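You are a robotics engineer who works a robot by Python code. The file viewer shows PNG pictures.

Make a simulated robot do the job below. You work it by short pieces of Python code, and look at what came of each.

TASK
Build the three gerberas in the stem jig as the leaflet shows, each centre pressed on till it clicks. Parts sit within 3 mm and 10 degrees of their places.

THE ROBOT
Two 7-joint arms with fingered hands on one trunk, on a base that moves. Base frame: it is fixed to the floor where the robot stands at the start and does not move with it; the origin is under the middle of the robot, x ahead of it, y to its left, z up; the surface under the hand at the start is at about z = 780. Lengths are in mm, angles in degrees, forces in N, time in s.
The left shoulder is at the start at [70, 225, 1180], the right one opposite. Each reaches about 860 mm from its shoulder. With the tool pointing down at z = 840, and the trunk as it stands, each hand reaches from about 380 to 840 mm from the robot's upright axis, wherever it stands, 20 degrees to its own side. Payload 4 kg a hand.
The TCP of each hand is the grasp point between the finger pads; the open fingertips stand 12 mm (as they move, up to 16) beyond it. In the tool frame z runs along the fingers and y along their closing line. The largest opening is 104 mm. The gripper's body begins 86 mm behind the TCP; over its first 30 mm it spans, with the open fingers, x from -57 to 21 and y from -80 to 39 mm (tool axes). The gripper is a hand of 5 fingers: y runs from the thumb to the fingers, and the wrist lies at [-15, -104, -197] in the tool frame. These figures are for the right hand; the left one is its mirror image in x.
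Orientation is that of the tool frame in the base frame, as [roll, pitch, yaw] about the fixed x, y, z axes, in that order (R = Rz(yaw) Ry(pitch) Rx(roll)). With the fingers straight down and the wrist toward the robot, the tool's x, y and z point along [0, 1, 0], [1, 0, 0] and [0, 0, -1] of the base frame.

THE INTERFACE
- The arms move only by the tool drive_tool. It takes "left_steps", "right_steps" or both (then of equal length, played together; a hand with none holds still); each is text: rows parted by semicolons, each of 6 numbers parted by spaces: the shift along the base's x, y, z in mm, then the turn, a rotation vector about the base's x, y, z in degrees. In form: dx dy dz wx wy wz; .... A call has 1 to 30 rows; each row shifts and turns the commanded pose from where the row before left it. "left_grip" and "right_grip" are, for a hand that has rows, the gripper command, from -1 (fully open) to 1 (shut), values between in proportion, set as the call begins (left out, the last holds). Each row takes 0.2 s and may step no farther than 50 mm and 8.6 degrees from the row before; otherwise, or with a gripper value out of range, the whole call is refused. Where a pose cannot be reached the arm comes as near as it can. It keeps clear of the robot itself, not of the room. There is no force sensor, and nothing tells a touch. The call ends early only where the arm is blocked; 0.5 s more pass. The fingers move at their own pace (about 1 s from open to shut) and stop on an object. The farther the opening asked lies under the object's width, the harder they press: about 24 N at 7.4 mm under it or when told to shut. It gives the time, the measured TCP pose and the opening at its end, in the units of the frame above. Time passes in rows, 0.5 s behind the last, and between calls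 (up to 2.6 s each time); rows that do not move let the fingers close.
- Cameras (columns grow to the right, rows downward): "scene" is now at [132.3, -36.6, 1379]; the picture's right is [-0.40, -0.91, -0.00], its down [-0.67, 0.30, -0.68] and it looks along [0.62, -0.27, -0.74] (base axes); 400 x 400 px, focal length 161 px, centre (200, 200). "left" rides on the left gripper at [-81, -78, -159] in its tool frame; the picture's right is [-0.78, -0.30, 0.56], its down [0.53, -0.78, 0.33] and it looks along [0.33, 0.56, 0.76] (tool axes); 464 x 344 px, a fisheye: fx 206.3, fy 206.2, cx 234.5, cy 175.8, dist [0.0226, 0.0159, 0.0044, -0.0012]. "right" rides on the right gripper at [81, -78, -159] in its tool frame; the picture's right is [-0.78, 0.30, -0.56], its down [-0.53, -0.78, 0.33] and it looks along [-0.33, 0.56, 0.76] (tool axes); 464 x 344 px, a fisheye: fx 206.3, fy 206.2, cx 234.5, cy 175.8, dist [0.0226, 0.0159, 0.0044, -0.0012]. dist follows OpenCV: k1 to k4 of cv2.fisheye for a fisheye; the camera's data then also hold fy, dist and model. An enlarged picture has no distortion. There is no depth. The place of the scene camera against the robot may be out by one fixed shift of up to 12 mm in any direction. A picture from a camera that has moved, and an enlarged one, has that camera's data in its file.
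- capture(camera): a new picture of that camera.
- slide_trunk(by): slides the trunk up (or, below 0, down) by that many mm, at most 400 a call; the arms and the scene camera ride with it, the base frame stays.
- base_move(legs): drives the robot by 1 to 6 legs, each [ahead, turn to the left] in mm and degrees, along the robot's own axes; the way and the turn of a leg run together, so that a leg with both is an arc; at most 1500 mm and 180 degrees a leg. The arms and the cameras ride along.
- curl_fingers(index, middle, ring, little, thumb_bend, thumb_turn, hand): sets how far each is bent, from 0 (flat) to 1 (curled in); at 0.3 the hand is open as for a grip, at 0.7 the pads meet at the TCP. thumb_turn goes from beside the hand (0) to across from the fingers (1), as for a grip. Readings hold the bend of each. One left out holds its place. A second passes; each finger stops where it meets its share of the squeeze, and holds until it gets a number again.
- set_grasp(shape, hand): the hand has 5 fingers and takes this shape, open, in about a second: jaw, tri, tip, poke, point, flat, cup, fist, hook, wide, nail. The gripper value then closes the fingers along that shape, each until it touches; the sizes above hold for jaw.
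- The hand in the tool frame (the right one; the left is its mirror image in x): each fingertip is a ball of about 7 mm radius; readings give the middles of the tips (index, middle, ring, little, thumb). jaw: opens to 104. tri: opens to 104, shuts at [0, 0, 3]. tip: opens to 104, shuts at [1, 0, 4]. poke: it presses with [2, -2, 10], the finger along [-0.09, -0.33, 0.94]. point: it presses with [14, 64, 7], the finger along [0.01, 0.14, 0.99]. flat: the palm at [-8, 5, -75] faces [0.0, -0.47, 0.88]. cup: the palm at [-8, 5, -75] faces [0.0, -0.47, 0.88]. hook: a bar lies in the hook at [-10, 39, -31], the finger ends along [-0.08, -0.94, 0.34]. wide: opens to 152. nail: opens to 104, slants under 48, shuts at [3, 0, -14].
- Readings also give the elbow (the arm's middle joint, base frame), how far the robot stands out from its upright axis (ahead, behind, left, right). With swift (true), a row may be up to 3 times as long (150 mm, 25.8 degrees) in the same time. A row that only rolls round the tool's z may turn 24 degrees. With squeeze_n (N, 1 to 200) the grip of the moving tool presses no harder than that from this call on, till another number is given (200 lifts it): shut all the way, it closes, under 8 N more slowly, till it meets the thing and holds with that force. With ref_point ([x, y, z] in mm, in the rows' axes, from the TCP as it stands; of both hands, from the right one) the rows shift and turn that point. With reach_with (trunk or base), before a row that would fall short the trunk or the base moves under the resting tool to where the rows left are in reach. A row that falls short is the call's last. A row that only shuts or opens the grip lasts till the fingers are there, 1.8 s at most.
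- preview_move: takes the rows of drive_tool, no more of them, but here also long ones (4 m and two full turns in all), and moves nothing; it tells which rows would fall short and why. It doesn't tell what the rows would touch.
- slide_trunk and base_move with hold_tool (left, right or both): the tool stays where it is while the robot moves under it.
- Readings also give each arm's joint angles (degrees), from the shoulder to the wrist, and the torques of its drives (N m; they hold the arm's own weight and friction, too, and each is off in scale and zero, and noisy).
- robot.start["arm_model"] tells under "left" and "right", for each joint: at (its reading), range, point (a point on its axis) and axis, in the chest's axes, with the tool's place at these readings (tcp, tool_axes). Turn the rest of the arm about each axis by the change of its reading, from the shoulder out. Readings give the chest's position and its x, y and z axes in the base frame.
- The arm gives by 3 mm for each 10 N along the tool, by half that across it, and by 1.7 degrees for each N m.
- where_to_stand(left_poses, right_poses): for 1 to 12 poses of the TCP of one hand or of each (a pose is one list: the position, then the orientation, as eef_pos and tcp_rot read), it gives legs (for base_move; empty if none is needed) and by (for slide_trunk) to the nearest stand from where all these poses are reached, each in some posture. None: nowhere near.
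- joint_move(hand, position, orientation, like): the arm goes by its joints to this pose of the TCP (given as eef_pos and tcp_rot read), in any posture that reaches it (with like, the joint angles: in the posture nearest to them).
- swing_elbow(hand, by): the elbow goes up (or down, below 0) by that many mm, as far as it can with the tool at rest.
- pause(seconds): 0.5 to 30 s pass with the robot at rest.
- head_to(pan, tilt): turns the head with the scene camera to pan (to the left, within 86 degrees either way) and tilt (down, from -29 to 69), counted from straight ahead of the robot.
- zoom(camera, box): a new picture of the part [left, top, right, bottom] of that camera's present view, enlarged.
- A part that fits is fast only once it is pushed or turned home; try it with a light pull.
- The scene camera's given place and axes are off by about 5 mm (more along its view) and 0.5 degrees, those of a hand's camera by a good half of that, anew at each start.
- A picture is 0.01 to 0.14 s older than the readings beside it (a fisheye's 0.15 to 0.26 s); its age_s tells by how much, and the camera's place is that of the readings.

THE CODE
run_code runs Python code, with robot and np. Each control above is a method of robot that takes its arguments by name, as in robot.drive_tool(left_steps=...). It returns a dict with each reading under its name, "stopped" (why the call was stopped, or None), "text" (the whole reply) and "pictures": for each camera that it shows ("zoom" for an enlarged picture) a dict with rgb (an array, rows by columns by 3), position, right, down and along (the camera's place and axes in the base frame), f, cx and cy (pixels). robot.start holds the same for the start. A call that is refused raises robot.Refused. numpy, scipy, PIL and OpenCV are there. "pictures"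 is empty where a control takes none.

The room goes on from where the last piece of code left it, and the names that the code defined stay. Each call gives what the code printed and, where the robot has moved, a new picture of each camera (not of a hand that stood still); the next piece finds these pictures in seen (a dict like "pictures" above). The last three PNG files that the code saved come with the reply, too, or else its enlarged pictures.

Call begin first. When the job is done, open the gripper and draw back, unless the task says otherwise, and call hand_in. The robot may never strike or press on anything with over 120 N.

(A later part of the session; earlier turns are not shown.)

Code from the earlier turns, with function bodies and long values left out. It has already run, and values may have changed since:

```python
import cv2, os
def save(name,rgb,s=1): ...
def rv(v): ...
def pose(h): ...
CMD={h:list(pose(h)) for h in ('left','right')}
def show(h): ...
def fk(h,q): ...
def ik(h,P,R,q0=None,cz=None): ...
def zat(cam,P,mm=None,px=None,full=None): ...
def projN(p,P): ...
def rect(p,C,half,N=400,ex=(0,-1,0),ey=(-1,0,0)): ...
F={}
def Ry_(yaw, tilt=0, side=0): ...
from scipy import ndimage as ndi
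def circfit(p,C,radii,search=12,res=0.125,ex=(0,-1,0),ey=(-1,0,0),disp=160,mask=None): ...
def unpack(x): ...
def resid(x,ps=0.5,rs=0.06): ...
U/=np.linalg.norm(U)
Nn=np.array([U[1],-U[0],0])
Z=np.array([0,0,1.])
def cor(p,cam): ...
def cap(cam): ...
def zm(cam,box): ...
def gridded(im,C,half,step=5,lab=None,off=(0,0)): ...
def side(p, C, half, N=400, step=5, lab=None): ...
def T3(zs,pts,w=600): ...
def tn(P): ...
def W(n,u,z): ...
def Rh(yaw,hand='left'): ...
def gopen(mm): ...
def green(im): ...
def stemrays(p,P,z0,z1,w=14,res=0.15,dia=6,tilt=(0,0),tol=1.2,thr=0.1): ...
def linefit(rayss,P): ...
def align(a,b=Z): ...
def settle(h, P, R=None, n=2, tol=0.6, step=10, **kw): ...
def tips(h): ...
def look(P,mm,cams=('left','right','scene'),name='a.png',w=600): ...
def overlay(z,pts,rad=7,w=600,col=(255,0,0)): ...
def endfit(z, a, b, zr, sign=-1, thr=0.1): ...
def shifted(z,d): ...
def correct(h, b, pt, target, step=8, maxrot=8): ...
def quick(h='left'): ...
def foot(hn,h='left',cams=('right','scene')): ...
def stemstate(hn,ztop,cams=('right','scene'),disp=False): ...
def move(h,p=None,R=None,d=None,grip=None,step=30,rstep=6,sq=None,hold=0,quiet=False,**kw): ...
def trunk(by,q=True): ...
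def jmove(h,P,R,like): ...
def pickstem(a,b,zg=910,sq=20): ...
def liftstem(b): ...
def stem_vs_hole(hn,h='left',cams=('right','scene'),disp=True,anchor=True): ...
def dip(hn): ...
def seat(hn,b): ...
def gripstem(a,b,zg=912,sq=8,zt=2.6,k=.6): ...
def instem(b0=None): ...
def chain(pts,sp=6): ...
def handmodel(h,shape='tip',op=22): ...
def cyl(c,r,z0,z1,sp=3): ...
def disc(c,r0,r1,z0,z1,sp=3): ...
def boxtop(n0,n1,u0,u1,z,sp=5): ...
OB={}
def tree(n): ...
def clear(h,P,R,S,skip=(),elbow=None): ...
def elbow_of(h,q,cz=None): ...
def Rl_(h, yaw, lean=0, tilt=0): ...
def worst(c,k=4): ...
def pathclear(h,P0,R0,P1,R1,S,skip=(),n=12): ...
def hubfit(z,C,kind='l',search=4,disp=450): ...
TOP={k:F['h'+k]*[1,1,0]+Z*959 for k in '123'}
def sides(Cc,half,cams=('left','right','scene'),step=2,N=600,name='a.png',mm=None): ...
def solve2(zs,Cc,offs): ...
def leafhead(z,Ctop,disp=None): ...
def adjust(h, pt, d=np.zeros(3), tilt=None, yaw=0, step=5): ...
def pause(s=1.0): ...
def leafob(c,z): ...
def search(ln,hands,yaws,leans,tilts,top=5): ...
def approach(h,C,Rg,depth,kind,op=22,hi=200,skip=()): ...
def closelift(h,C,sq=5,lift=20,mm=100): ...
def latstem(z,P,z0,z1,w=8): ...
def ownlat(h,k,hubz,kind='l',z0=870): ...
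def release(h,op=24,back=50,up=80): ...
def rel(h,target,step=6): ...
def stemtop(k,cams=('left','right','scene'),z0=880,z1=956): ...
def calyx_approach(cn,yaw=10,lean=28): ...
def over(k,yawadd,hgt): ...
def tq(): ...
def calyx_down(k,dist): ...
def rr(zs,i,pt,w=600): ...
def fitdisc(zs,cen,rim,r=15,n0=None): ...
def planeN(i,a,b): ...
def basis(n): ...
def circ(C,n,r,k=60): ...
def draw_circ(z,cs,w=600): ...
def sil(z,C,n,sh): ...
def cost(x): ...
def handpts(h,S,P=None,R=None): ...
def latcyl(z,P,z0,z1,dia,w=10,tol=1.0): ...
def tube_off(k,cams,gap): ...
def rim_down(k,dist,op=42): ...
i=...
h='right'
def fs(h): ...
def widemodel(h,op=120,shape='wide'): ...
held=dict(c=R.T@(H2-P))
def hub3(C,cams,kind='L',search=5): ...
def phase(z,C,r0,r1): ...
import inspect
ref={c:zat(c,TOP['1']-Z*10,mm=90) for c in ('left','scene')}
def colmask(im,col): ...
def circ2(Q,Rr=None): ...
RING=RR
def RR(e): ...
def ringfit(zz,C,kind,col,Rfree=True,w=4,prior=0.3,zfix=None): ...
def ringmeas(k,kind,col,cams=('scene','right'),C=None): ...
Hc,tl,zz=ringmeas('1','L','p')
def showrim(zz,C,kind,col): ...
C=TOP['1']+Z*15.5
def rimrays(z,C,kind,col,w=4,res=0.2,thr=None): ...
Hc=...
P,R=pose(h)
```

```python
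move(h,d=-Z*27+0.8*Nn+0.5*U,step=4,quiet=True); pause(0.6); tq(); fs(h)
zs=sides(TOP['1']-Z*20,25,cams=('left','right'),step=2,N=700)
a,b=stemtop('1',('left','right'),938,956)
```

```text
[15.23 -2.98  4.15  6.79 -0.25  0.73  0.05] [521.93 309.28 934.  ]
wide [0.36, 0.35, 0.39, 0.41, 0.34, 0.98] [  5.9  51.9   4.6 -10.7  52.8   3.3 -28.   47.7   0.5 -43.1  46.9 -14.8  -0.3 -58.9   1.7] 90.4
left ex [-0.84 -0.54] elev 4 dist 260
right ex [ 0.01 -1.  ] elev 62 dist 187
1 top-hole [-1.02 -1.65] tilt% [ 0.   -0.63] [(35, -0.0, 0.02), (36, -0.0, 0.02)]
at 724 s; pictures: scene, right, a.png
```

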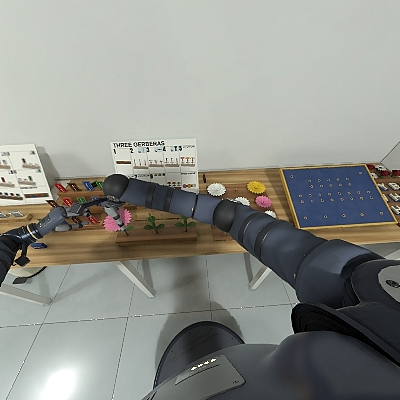

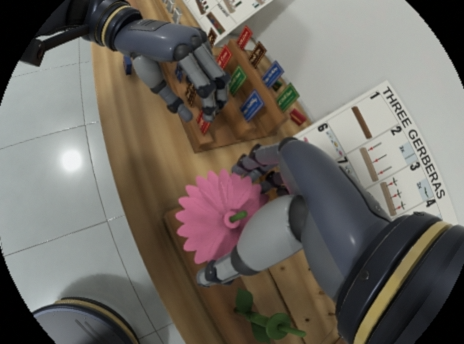

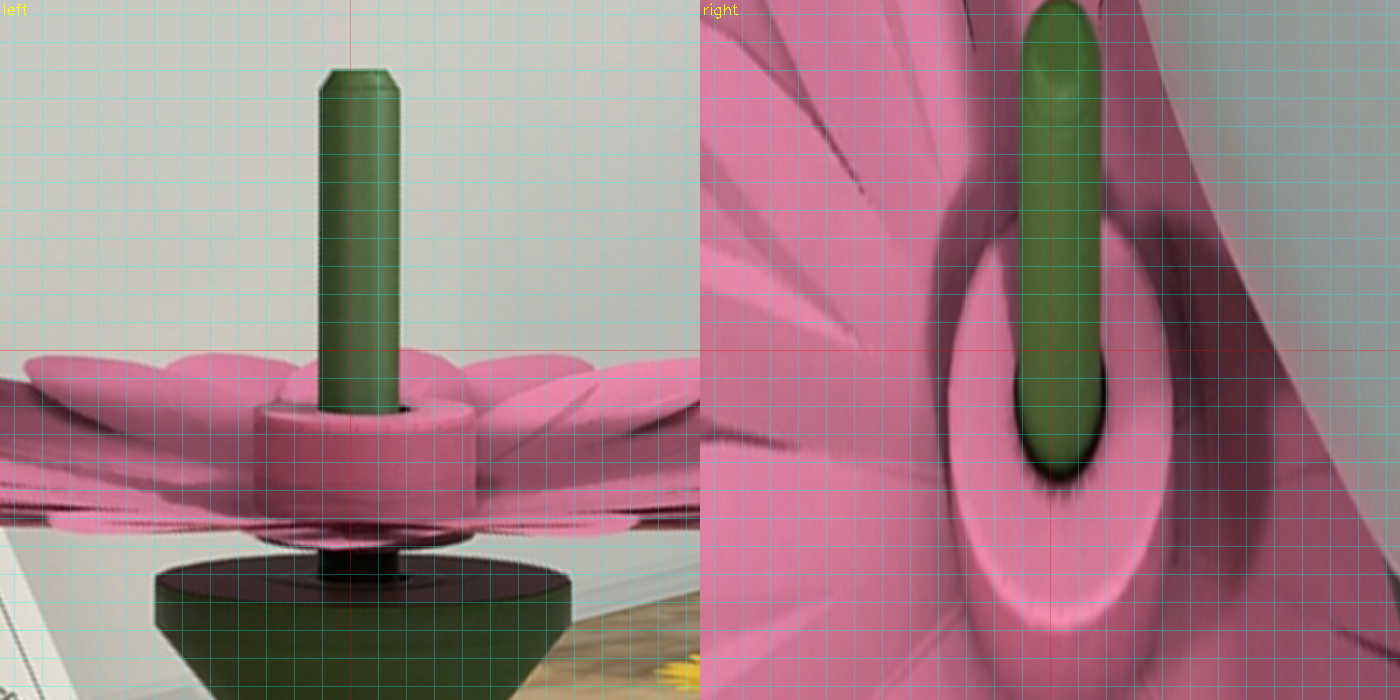

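```python
move(h,d=-Z*3+0.6*Nn+1.0*U,step=1.5,quiet=True); pause(0.5); tq()
move(h,grip=-0.62,hold=4,quiet=True); pause(0.6); fs(h)
move(h,d=Z*70,step=10,quiet=True); pause(0.8)
zs=look(TOP['1']-Z*25,140,name='b.png')
zs=sides(TOP['1']-Z*20,25,cams=('left',),step=2,N=700)
a,b=stemtop('1',('left','right'),938,956)
```

```text
[14.72 -2.38  4.01  6.5  -0.21  0.72  0.04] [523.11 310.99 932.8 ]
wide [0.25, 0.25, 0.24, 0.18, 0.0, 1.0] [  6.1  67.8  -2.3 -11.   69.2  -1.5 -28.2  68.9  -5.  -42.8  65.7 -25.8  -0.4 -69.1  -3.2] 124.1
left ex [-0.84 -0.54] elev 4 dist 260
1 top-hole [ 0.02 -0.74] tilt% [0.6  0.23] [(36, 0.0, 0.02), (36, 0.0, 0.04)]
at 730 s; pictures: scene, right, b.png, a.png
```

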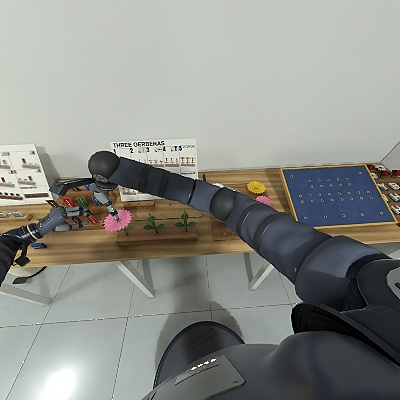

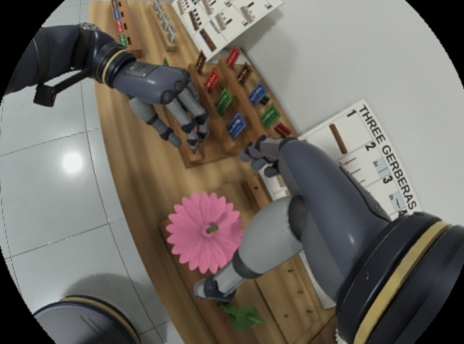

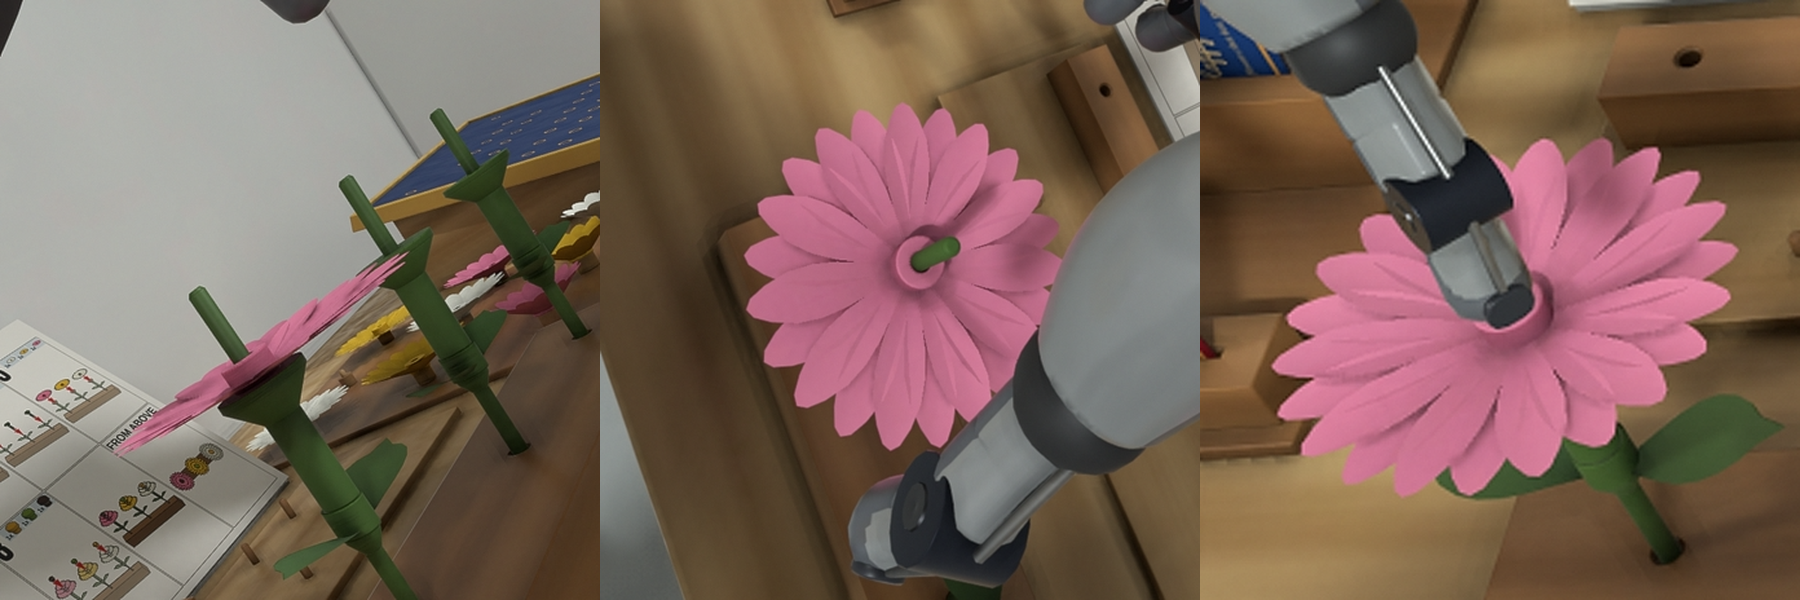

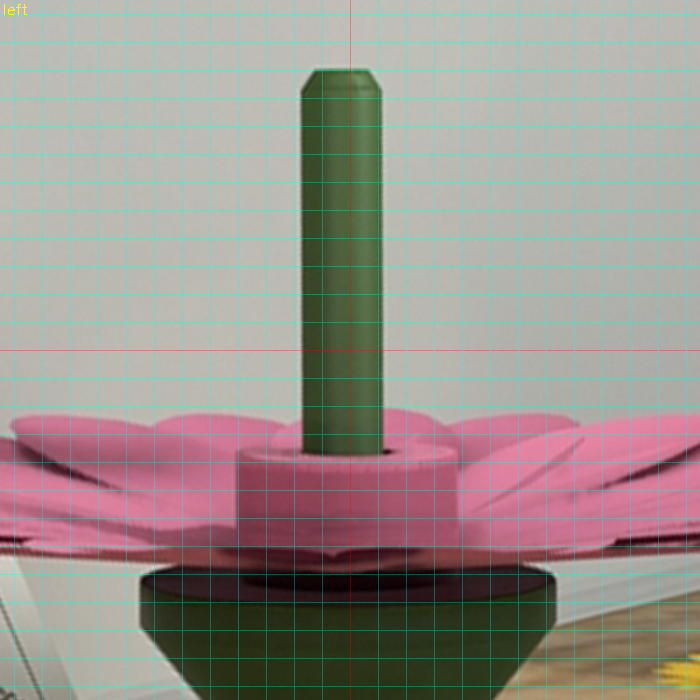

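```python
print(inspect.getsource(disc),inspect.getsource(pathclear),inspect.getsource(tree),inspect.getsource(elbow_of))
OB['L1']=disc(F['h1'],8,52,926,931)
for nm in ('Ly','Lw'):
  for yaw in (25,8.6,41.4):
    Rg=Rl_('right',yaw,4); Pg=F[nm]-Z*4.0-Rg@[-4.5,0,2.8]
    q=ik(h,Pg,Rg); print(nm,yaw,q,worst(clear(h,Pg,Rg,widemodel(h,122),skip=(nm,),elbow=elbow_of(h,q[0]))))
for k in '23':
  for yaw in (8.6,25,41.4):
    Rg=Rl_('right',yaw,4); Pg=TOP[k]-Z*31-Rg@[-4.5,0,2.8]
    q=ik(h,Pg,Rg); print(k,yaw,q,worst(clear(h,Pg,Rg,widemodel(h,122),skip=('stem'+k,),elbow=elbow_of(h,q[0]))))
```

```text
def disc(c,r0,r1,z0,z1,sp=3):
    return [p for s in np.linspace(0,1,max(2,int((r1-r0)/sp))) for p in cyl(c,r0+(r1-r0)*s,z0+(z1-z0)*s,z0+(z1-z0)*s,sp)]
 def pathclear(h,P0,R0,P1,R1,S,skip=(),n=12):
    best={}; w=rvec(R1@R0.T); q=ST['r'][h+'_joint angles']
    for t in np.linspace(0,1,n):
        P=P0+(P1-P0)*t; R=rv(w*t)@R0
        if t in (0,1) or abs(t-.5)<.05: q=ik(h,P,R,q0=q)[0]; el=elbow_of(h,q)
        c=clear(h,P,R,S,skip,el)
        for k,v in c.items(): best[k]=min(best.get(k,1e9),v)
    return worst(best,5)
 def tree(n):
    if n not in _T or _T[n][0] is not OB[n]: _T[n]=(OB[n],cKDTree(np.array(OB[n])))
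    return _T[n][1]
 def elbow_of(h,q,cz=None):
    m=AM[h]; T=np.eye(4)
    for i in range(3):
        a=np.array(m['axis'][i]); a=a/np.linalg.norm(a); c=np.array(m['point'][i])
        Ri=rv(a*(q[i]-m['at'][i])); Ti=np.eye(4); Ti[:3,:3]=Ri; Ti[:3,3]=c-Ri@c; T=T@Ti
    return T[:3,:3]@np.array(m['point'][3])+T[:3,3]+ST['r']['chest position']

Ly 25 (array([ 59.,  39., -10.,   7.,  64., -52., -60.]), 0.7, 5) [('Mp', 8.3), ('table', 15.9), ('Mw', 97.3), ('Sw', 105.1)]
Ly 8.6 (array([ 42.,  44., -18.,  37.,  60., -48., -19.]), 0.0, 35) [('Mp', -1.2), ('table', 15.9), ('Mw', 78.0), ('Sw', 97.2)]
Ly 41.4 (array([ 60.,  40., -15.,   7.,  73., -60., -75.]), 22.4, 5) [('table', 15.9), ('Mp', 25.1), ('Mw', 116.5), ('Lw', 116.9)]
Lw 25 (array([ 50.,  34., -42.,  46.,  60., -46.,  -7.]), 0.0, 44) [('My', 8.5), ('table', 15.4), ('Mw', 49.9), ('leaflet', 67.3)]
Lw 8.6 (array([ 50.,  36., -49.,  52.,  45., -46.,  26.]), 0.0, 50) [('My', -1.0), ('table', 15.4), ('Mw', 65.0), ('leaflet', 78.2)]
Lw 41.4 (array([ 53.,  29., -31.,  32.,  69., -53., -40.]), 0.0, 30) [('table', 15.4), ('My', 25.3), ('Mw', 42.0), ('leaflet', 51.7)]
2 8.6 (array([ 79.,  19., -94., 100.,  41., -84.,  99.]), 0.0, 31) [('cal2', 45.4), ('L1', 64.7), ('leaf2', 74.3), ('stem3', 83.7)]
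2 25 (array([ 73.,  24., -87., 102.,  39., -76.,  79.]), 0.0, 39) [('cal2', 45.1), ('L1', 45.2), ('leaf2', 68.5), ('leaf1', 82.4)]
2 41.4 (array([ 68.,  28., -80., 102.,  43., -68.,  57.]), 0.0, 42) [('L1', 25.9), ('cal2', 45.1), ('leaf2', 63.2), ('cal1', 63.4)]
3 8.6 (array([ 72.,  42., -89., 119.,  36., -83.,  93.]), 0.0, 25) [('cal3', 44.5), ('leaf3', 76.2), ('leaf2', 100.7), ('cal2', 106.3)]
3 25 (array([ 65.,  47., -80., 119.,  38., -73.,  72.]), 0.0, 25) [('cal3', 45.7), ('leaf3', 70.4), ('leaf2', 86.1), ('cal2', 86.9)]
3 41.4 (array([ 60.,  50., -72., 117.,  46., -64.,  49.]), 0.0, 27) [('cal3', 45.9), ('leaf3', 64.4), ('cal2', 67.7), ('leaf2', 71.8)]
at 730 s; pictures: none, as the robot has not moved
```

```python
for yaw in (-40,-24.1,16,20):
    Rg=Rl_('right',yaw,4); Pg=F['Ly']-Z*4.0-Rg@[-4.5,0,2.8]
    q=ik(h,Pg,Rg); print(yaw,q,worst(clear(h,Pg,Rg,widemodel(h,122),skip=('Ly',),elbow=elbow_of(h,q[0]))))
move(h,d=Z*25,quiet=True)
move(h,W(680,-40,1030),Rl_('right',10,4),step=35,quiet=True)
Rg=Rl_('right',-24.1,4); Pg=F['Ly']-Z*4.0-Rg@[-4.5,0,2.8]
move(h,Pg+Z*130,Rg,step=30); pause(0.8)
zs=look(F['Ly']-U*40,260,cams=('right','scene'),w=800)
```

```text
-40 (array([ 47.,  46., -46.,  47.,  30., -56.,  67.]), 0.0, 45) [('table', 15.9), ('Mp', 31.0), ('Mw', 41.4), ('Sw', 122.7)]
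-24.1 (array([ 45.,  49., -44.,  49.,  40., -47.,  48.]), 0.0, 47) [('Mp', 13.4), ('table', 15.9), ('Mw', 47.0), ('Sw', 107.4)]
16 (array([ 46.,  41., -11.,  29.,  61., -51., -35.]), 0.0, 27) [('Mp', 1.8), ('table', 15.9), ('Mw', 86.6), ('Sw', 99.8)]
20 (array([ 49.,  40.,  -7.,  23.,  60., -53., -45.]), 0.0, 21) [('Mp', 4.4), ('table', 15.9), ('Mw', 91.3), ('Sw', 101.9)]
right t 736.4 pos [ 624.6 -586.8  936.3] err [-3.75 -2.26 -0.92] rerr [0.07 0.07 0.24] open 124.1 q [ 48.  57. -35.  65.  41. -66.  45.]
at 737 s; pictures: scene, right, a.png
```

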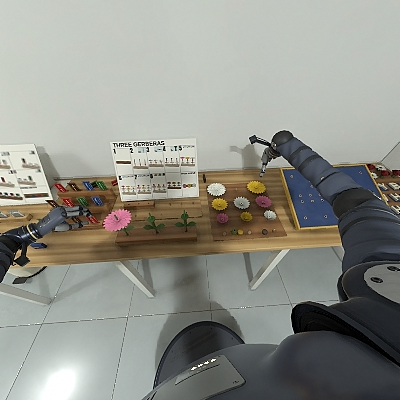

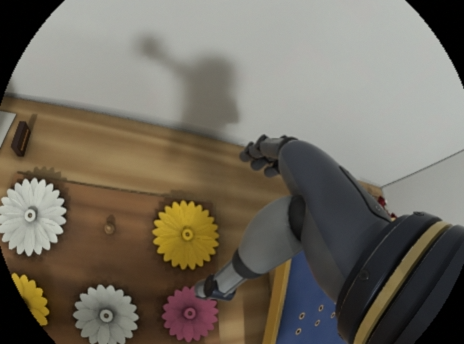

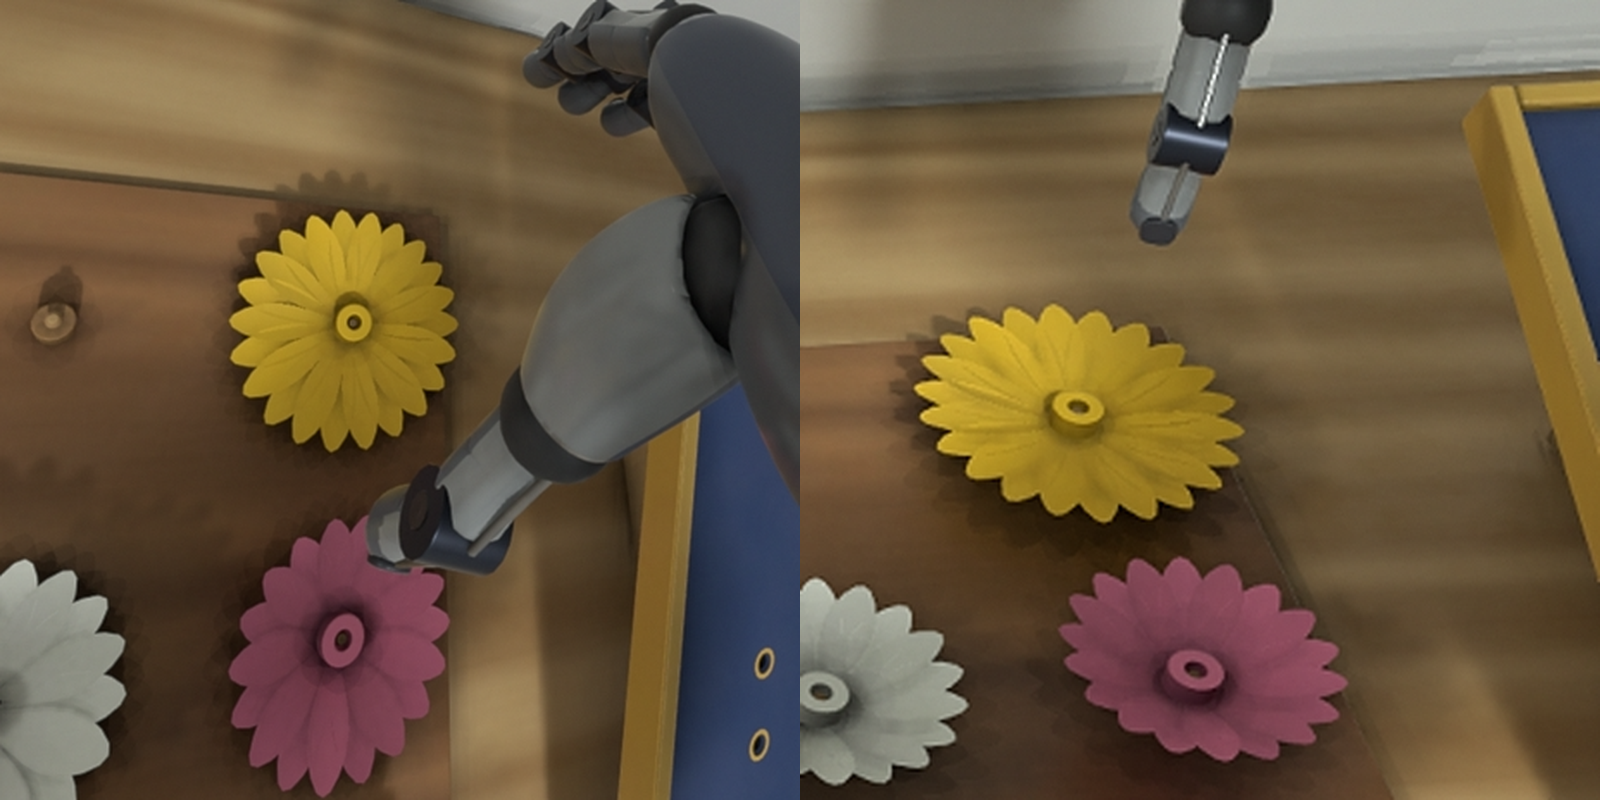

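```python
def rayw(z,u,v,w=800):
    s=z['rgb'].shape[1]/w; o=z['position']; d=z['along']+z['right']*(u*s-z['cx'])/z['f']+z['down']*(v*s-z['cy'])/z['f']; return o,d/np.linalg.norm(d)
o1,d1=rayw(zs[0],697,420); _,d2=rayw(zs[0],672,790); n1=np.cross(d1,d2)
for uv in ((722,112),(798,355)):
    o,d=rayw(zs[1],*uv); t=((o1-o)@n1)/(d@n1); print(tn(o+t*d))
Hm=hub3(F['Ly'],('right','scene')); print(tn(Hm-F['Ly']))
print(worst(clear(h,Pg,Rg,widemodel(h,122),skip=('Ly',))))
Sm=widemodel(h,122); Cw=np.array([tn(x) for x in Pg+Sm[:,:3]@Rg.T]); i=np.argsort(Cw[:,1]-Sm[:,3])[:5]; print(Cw[i],Sm[i,3])
```

```text
[ 790.12 -443.23  917.74]
[ 711.26 -441.79  891.65]
right [-0.75 -0.43  0.  ] 0.3
scene [-0.25 -0.04  0.  ] 0.2
Traceback (most recent call last):
  File "code129", line 7, in <module>
    Hm=hub3(F['Ly'],('right','scene')); print(tn(Hm-F['Ly']))
                                                 ~~^~~~~~~~
ValueError: setting an array element with a sequence. The requested array has an inhomogeneous shape after 1 dimensions. The detected shape was (2,) + inhomogeneous part.
at 737 s; pictures: 2203_zoom.png, 2205_zoom.png
```

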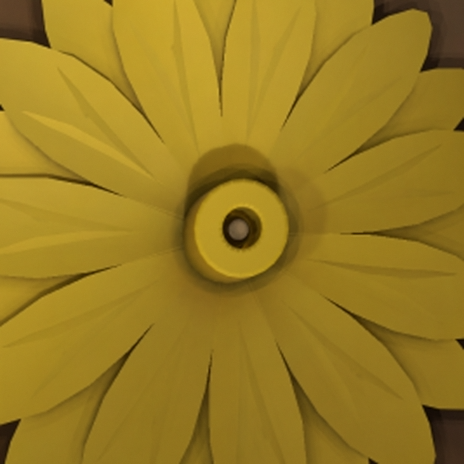

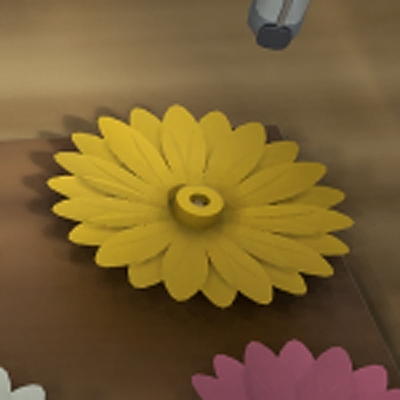

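```python
OB['board']=[W(n_,u_,z_) for n_ in np.arange(450,815,8) for u_ in np.arange(-426,-640,-8) for z_ in ([920+(n_-790)*0.33] if u_<-430 else np.arange(780,921+(n_-790)*0.33,6))]
print(tn(Hm[0]-F['Ly']),Hm[1])
for yaw in (-24.1,-20,16,20):
    Rg=Rl_('right',yaw,4); Pg=F['Ly']-Z*4.0-Rg@[-4.5,0,2.8]
    q=ik(h,Pg,Rg); print(yaw,q,worst(clear(h,Pg,Rg,widemodel(h,122),skip=('Ly',),elbow=elbow_of(h,q[0]))))
```

```text
[-0.77 -0.03  0.49] [0.25 0.25]
-24.1 (array([ 44.,  50., -44.,  50.,  40., -47.,  49.]), 0.0, 48) [('Mp', 13.4), ('table', 15.9), ('board', 21.2), ('Mw', 47.0)]
-20 (array([ 44.,  50., -43.,  49.,  43., -46.,  42.]), 0.0, 47) [('Mp', 9.5), ('table', 15.9), ('board', 24.4), ('Mw', 49.7)]
16 (array([ 45.,  42., -12.,  31.,  62., -51., -34.]), 0.0, 29) [('Mp', 1.8), ('table', 15.9), ('board', 29.1), ('Mw', 86.6)]
20 (array([ 48.,  41.,  -9.,  26.,  61., -53., -43.]), 0.0, 24) [('Mp', 4.4), ('table', 15.9), ('board', 26.7), ('Mw', 91.3)]
at 737 s; pictures: none, as the robot has not moved
```

```python
def ringdown(nm,Rg,off,depth,hs=(35,0)):
    H=F[nm]
    Pg=H-Z*depth-Rg@np.array(off)
    move(h,Pg+Z*hs[0],Rg,step=15,quiet=True); pause(0.8)
    z=zat(h,H,mm=50); Hh,sc,d=hubfit(z,H,'L',5); print('hub in own cam',tn(Hh-H),round(sc,2))
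    e=Pg+Z*hs[0]+(Hh-H)*0.7-pose(h)[0]; print('corr',tn(e))
    move(h,d=e-Z*(hs[0]-10),step=8,quiet=True); pause(0.6)
    e=Pg+Z*10+(Hh-H)*0.7-pose(h)[0]; print('corr',tn(e))
    move(h,d=e*0.6-Z*10,step=4,quiet=True); pause(0.7); print('miss',tn(pose(h)[0]-Pg)); tq()
    return look(H,RING[nm[0]][0]*3.2,cams=('right','scene'),w=700)
Rg=Rl_('right',-24.1,4)
zs=ringdown('Ly',Rg,[-4.5,0,2.8],4.0)
```

```text
hub in own cam [ 0.76 -1.05  0.  ] 0.29
corr [3.52 2.88 1.02]
corr [-0.62 -0.66 -0.08]
miss [ 0.01 -1.02  0.28]
[12.76  5.73  3.32  5.01 -0.25  0.78  0.01] [ 791.17 -333.52  807.5 ]
at 743 s; pictures: scene, right, a.png
```

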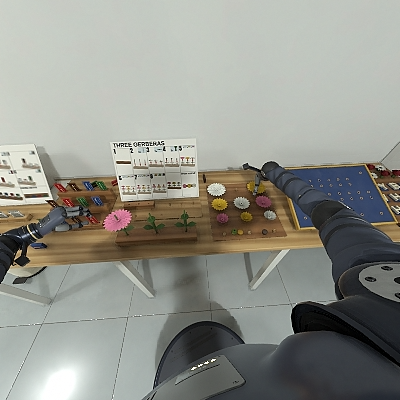

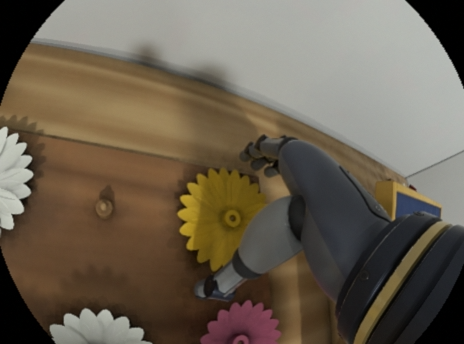

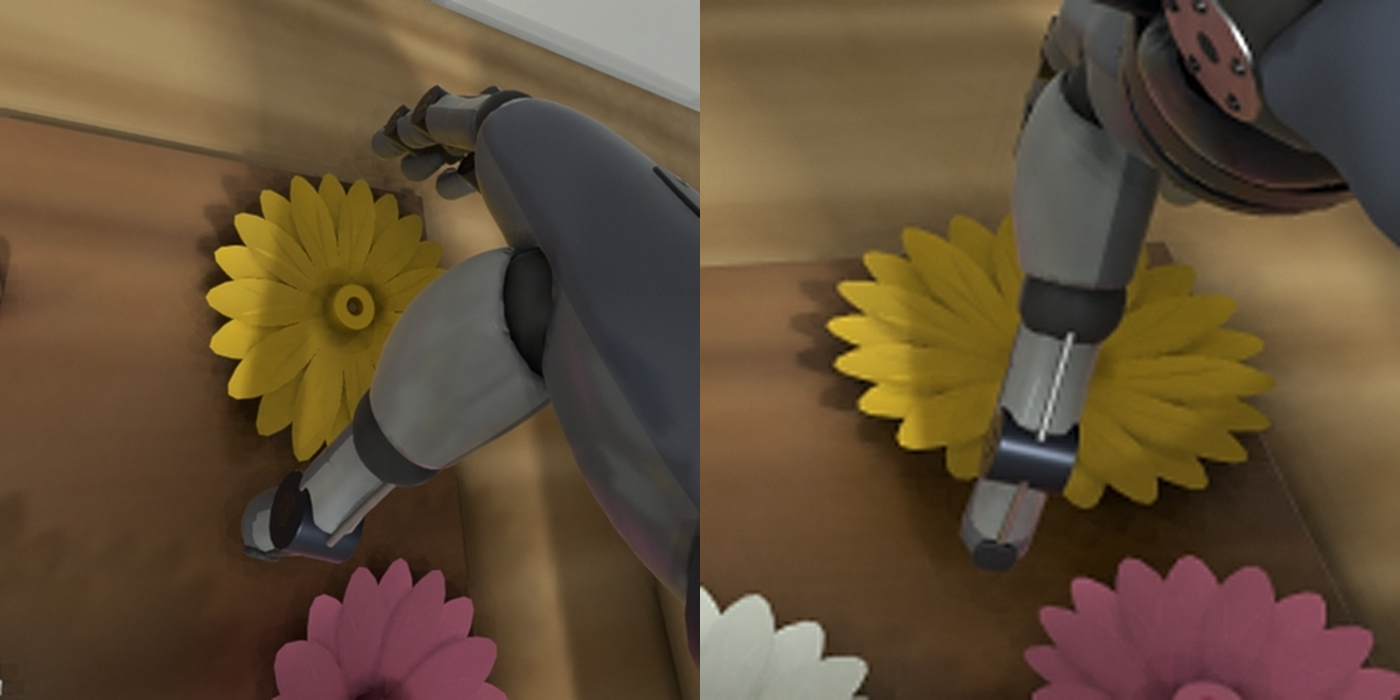

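```python
def ringlift(nm,sq=3,lift=25):
    H=F[nm]
    move(h,grip=1,sq=sq,hold=8,quiet=True); pause(1); fs(h)
    P,R=pose(h); held.clear(); held.update(c=R.T@(H-P))
    move(h,d=Z*12,step=3,quiet=True); move(h,d=Z*(lift-12),step=6,quiet=True); pause(1); fs(h)
    C=pose(h)[0]+pose(h)[1]@held['c']
    zs=look(C,RING[nm[0]][0]*2.8,cams=('right','scene'),w=700)
    try:
        Hc,tl=ringfit({'right':zs[0],'scene':zs[1]},C,nm[0],nm[1]); print('in tool',pose(h)[1].T@(Hc-pose(h)[0]))
    except Exception as e: print(e)
    return zs
zs=ringlift('Ly')
```

```text
wide [0.35, 0.35, 0.38, 0.41, 0.35, 0.98] [  6.   52.6   2.9 -11.7  52.3   3.5 -26.9  50.4  -0.4 -42.3  45.7 -14.   -0.2 -58.3   2.4] 90.3
wide [0.36, 0.35, 0.38, 0.41, 0.32, 0.97] [  5.7  51.6   4.  -10.8  52.3   4.5 -28.5  48.4   0.4 -42.3  45.7 -14.    0.9 -57.8   1.9] 93.8
ringfit n 26 d [-1.83  1.98  1.52] tilt% [-1.83  0.77] dR -0.32 rms 0.68
in tool [-3.42 -2.44 -3.  ]
at 751 s; pictures: scene, right, a.png
```

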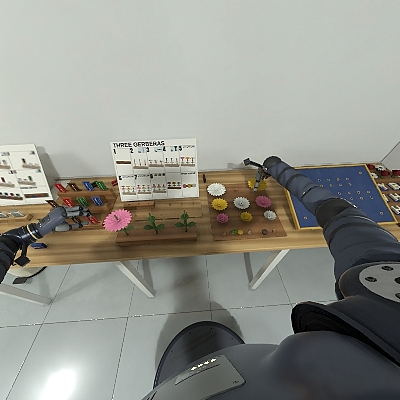

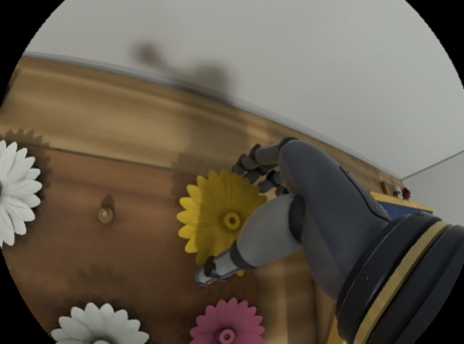

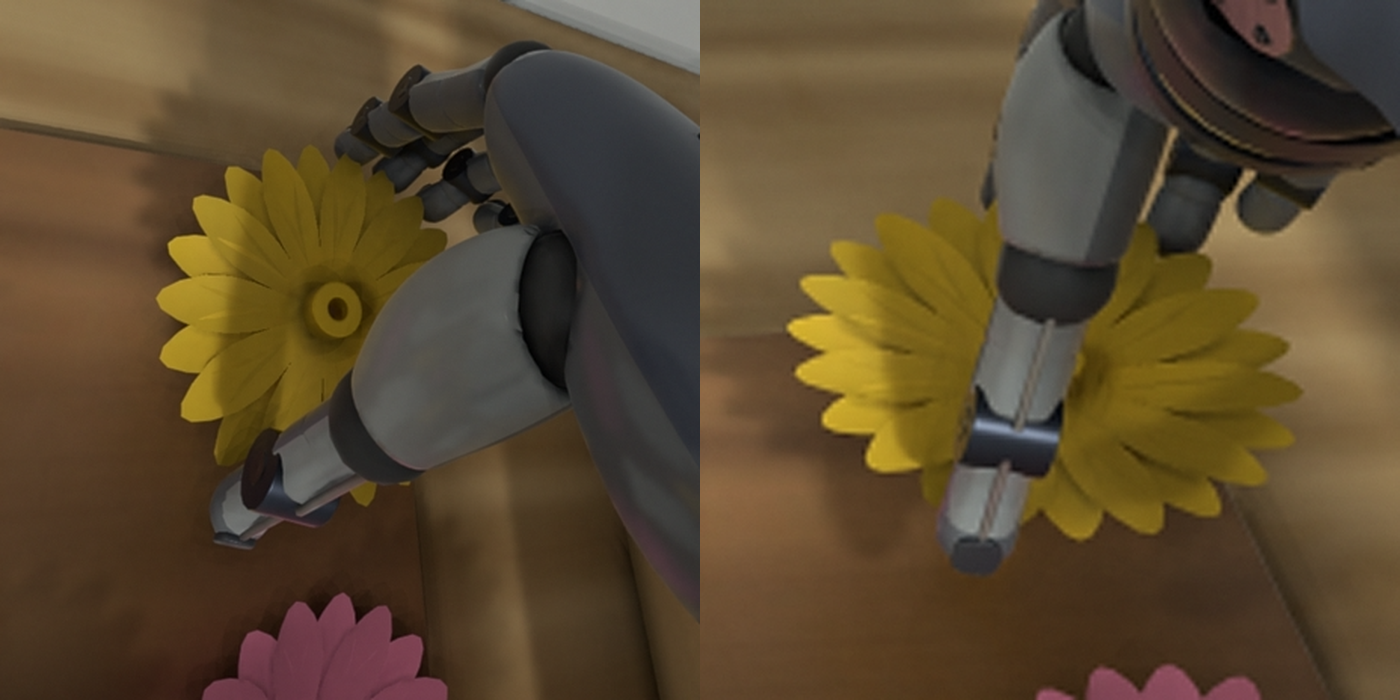

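```python
OB.pop('Ly',None)
def carry(k,yawadd,via=None,hgt=28,zc=1020):
    P,R=CMD[h]
    move(h,d=Z*(zc-P[2]),step=20,quiet=True); pause(0.6)
    a,b=stemtop(k,('left','scene'),ZS[k],956); TOP[k]=a
    Rn=rv([0,0,yawadd])@CMD[h][1]
    move(h,TOP[k]*[1,1,0]+Z*zc-Rn@held['c'],Rn,step=22,rstep=3,quiet=True); pause(0.6)
    rel(h,TOP[k]+Z*hgt-Rn@held['c'],step=10); show(h); fs(h)
ZS={'1':935,'2':928,'3':928}
held['c']=np.array([-4.5,-2,-2.])
carry('2',65.45)
Hc,tl,zz=ringmeas('2','L','y'); showrim(zz,Hc,'L','y')
for c in zz: ringfit({c:zz[c]},Hc,'L','y',zfix=Hc[2])
zs=sides(TOP['2']+Z*12,25,cams=('left',),step=2,N=700,name='b.png')
```

```text
2 top-hole [-0.46 -1.  ] tilt% [ 0.3  -0.31] [(56, -0.0, 0.04), (35, -0.0, 0.03)]
right miss [ 0.14 -1.11  0.08]
right t 762.2 pos [554.1  -7.3 985.4] err [-4.6  -0.58 -2.04] rerr [ 0.37 -0.39 -0.15] open 90.0 q [ 57.  22. -57. 104.  39. -84.  44.]
wide [0.36, 0.35, 0.38, 0.41, 0.35, 0.98] [  5.7  51.6   4.  -10.8  52.3   4.5 -28.5  48.4   0.4 -42.3  45.7 -14.   -0.3 -57.8   2.1] 90.0
ringfit n 17 d [ 0.02 -0.85 -1.5 ] tilt% [-2.01  0.65] dR -0.25 rms 0.45
hub top - stem top [ 0.14 -1.98 26.55] bottom [ 0.34 -2.04]
ringfit n 7 d [ 0.28 -0.22 -0.  ] tilt% [-4.08 -0.69] dR -0.70 rms 0.07
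ringfit n 8 d [-0.02  0.34 -0.  ] tilt% [-1.19  0.77] dR -0.35 rms 0.44
left ex [-0.92 -0.38] elev -2 dist 371
at 762 s; pictures: scene, right, a.png, b.png
```

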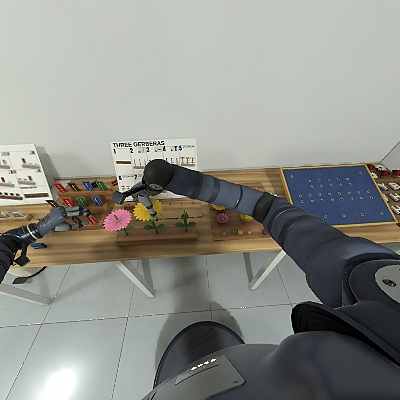

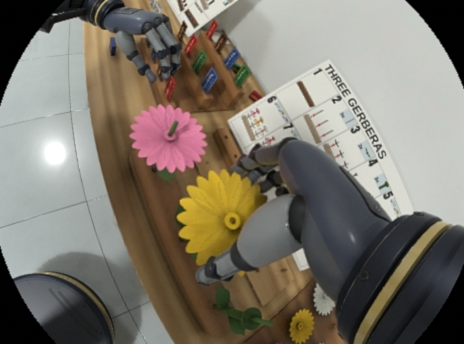

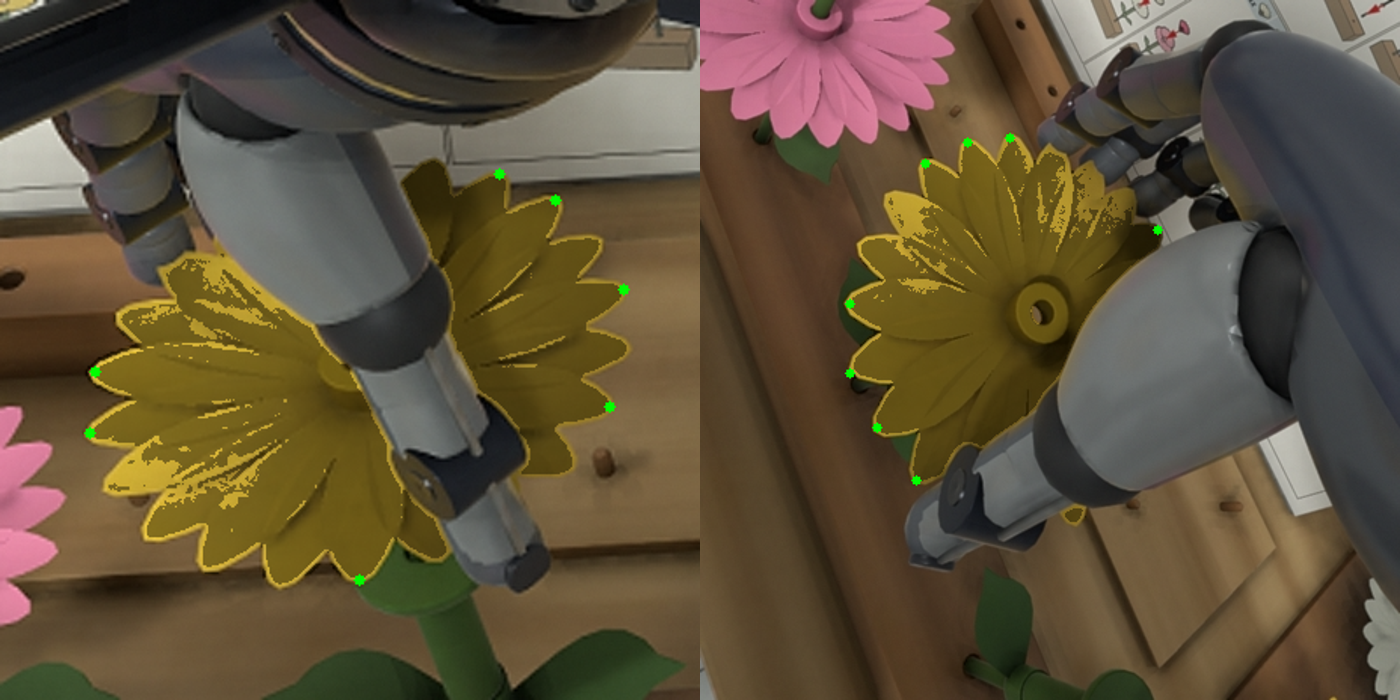

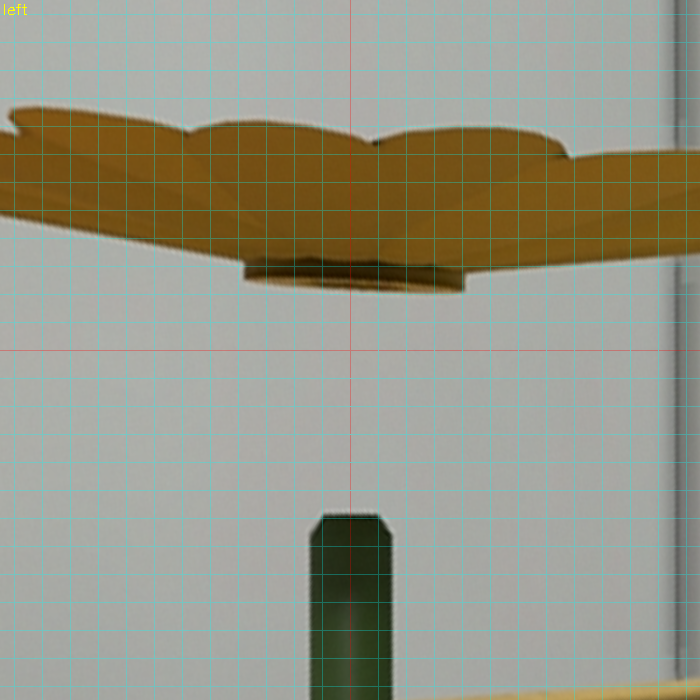

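```python
def colmask(im,col):
    im=im.astype(float); r,g,b=im[...,0],im[...,1],im[...,2]; s=r+g+b+1
    if col=='p': return ((r-g)/s>0.1)&((b-g)/s>0.0)
    if col=='y': return ((r-b)/s>0.28)&((g-b)/s>0.205)
    if col=='w': return (s>380)&(np.abs(r-b)/s<0.05)
showrim(zz,Hc,'L','y')
for c in zz: 
    Hs,ts=ringfit({c:zz[c]},Hc,'L','y',zfix=984.5); print(c,tn(Hs-TOP['2']))
```

```text
ringfit n 17 d [ 1.    0.33 -1.05] tilt% [-4.23 -0.86] dR 0.31 rms 0.61
scene [ 1.14 -1.65 25.5 ]
ringfit n 13 d [-0.27  1.23 -1.05] tilt% [-4.28  0.27] dR -0.02 rms 0.50
right [-0.13 -0.75 25.5 ]
at 762 s; pictures: a.png
```

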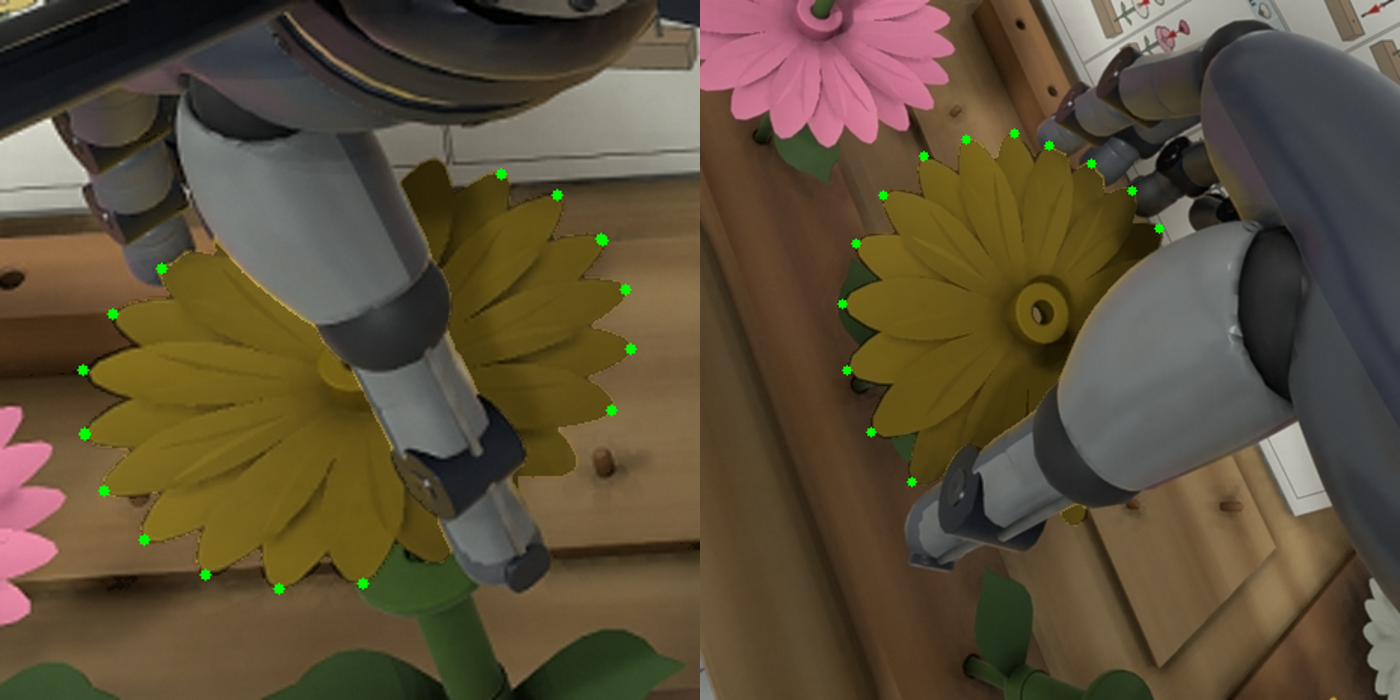

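```python
def hubside(z,Cb,search=4,res=0.1):
    # lower end of a 16 mm hub in a side view: lateral offset and height from Cb
    d=Cb-z['position']; d[2]=0; d/=np.linalg.norm(d); ex=np.array([d[1],-d[0],0]); half=search+10; N=int(2*half/res)
    im=np.log(cv2.GaussianBlur(rect(z,Cb,half,N,ex,(0,0,-1)).astype(np.float32),(0,0),1.2)+10)
    gx=np.linalg.norm(np.gradient(im,axis=1),axis=2); gy=np.linalg.norm(np.gradient(im,axis=0),axis=2)
    gx=np.sqrt(gx); gy=np.sqrt(gy); best=(-1,)
    r=int(7.9/res); hh=int(1.1/res)
    vx=ndi.uniform_filter1d(gx,hh,axis=0); hy=ndi.uniform_filter1d(gy,int(3/res),axis=1)
    for j in range(N//2-int(search/res),N//2+int(search/res)):
        i=np.arange(N//2-int(search/res),N//2+int(search/res))
        for t in (-4,-2,0,2,4):
            s=vx[j-hh//2-1-t,i-r]+vx[j-hh//2-1+t,i+r]+0.5*(hy[j-t,i-r+15]+hy[j+t,i+r-15])
            k=np.argmax(s)
            if s[k]>best[0]: best=(s[k],(i[k]+.5-N/2)*res,-(j+.5-N/2)*res,t/r*100)
    return best[1:],ex
def meas(k,kind,col,Hp=None,name='a.png'):
    if Hp is None: Hp=pose(h)[0]+pose(h)[1]@held['c']
    zl=zat('left',TOP[k]+Z*(Hp[2]-9-959)/2,mm=60)
    Cb=TOP[k]*[1,1,0]+Z*(Hp[2]-9)
    (xl,dzl,tll),exl=hubside(zl,Cb)
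    kk,_,nn_=latstem(zl,TOP[k],949,957) if False else (None,None,None)
    r_=stemrays(zl,TOP[k],950,957,w=8,tol=1.0); d=TOP[k]-zl['position']; d[2]=0; d/=np.linalg.norm(d)
    xs=np.median([(o+dd*((TOP[k]-o)@d)/(dd@d)-TOP[k])@exl for o,dd in r_]) if len(r_)>3 else 0
    zt=Cb[2]+dzl+9
    zz={c:zat(c,Hp,mm=RING[kind][0]*2.6) for c in ('scene','right')}
    Hs,ts=ringfit({'scene':zz['scene']},Hp*[1,1,0]+Z*zt,kind,col,zfix=zt)
    Hr,tr=ringfit({'right':zz['right']},Hp*[1,1,0]+Z*zt,kind,col,zfix=zt)
    d=TOP[k]-zz['scene']['position']; d[2]=0; d/=np.linalg.norm(d); exs=np.array([d[1],-d[0],0])
    tl=(ts+tr)/2; ls=(Hs-9*tl-TOP[k])@exs
    off=np.r_[np.linalg.solve(np.array([exl[:2],exs[:2]]),[xl-xs,ls]),0]
    print('left: hub %.2f stem %.2f gap %.1f tilt %.1f | fit tilt along ex %.1f | scene lat %.2f | own'%(xl,xs,zt-9-959,tll,tl@exl*100,ls),tn(Hr-9*tl-TOP[k])[:2],'-> hub bottom off',tn(off)[:2],'tilt%',tn(tl)[:2]*100)
    Hc=TOP[k]*[1,1,0]+off+9*tl+Z*zt; P,R=pose(h); held['c']=R.T@(Hc-P)
    showrim(zz,Hc,kind,col); im,_=side(zl,TOP[k]+Z*(zt-9-959)/2,16,600,2); save('b.png',im)
    return Hc,tl,off
adjust(h,TOP['2']+Z*25.5+0.1*Nn-1.8*U,d=-0.1*Nn+1.8*U-Z*11.5,tilt=(-4.25*Nn-0.3*U)/100)
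Hc,tl,off=meas('2','L','y',TOP['2']+Z*14)
```

```text
ringfit n 19 d [1.27 0.24 0.  ] tilt% [-0.5  -0.94] dR 0.03 rms 0.52
ringfit n 14 d [ 1.59 -0.04  0.  ] tilt% [-1.36  0.94] dR 0.21 rms 0.59
left: hub -0.75 stem 0.17 gap 6.5 tilt 0.0 | fit tilt along ex 0.9 | scene lat 0.34 | own [ 1.67 -0.04] -> hub bottom off [0.97 0.07] tilt% [-0.93  0.  ]
at 764 s; pictures: scene, right, a.png, b.png
```

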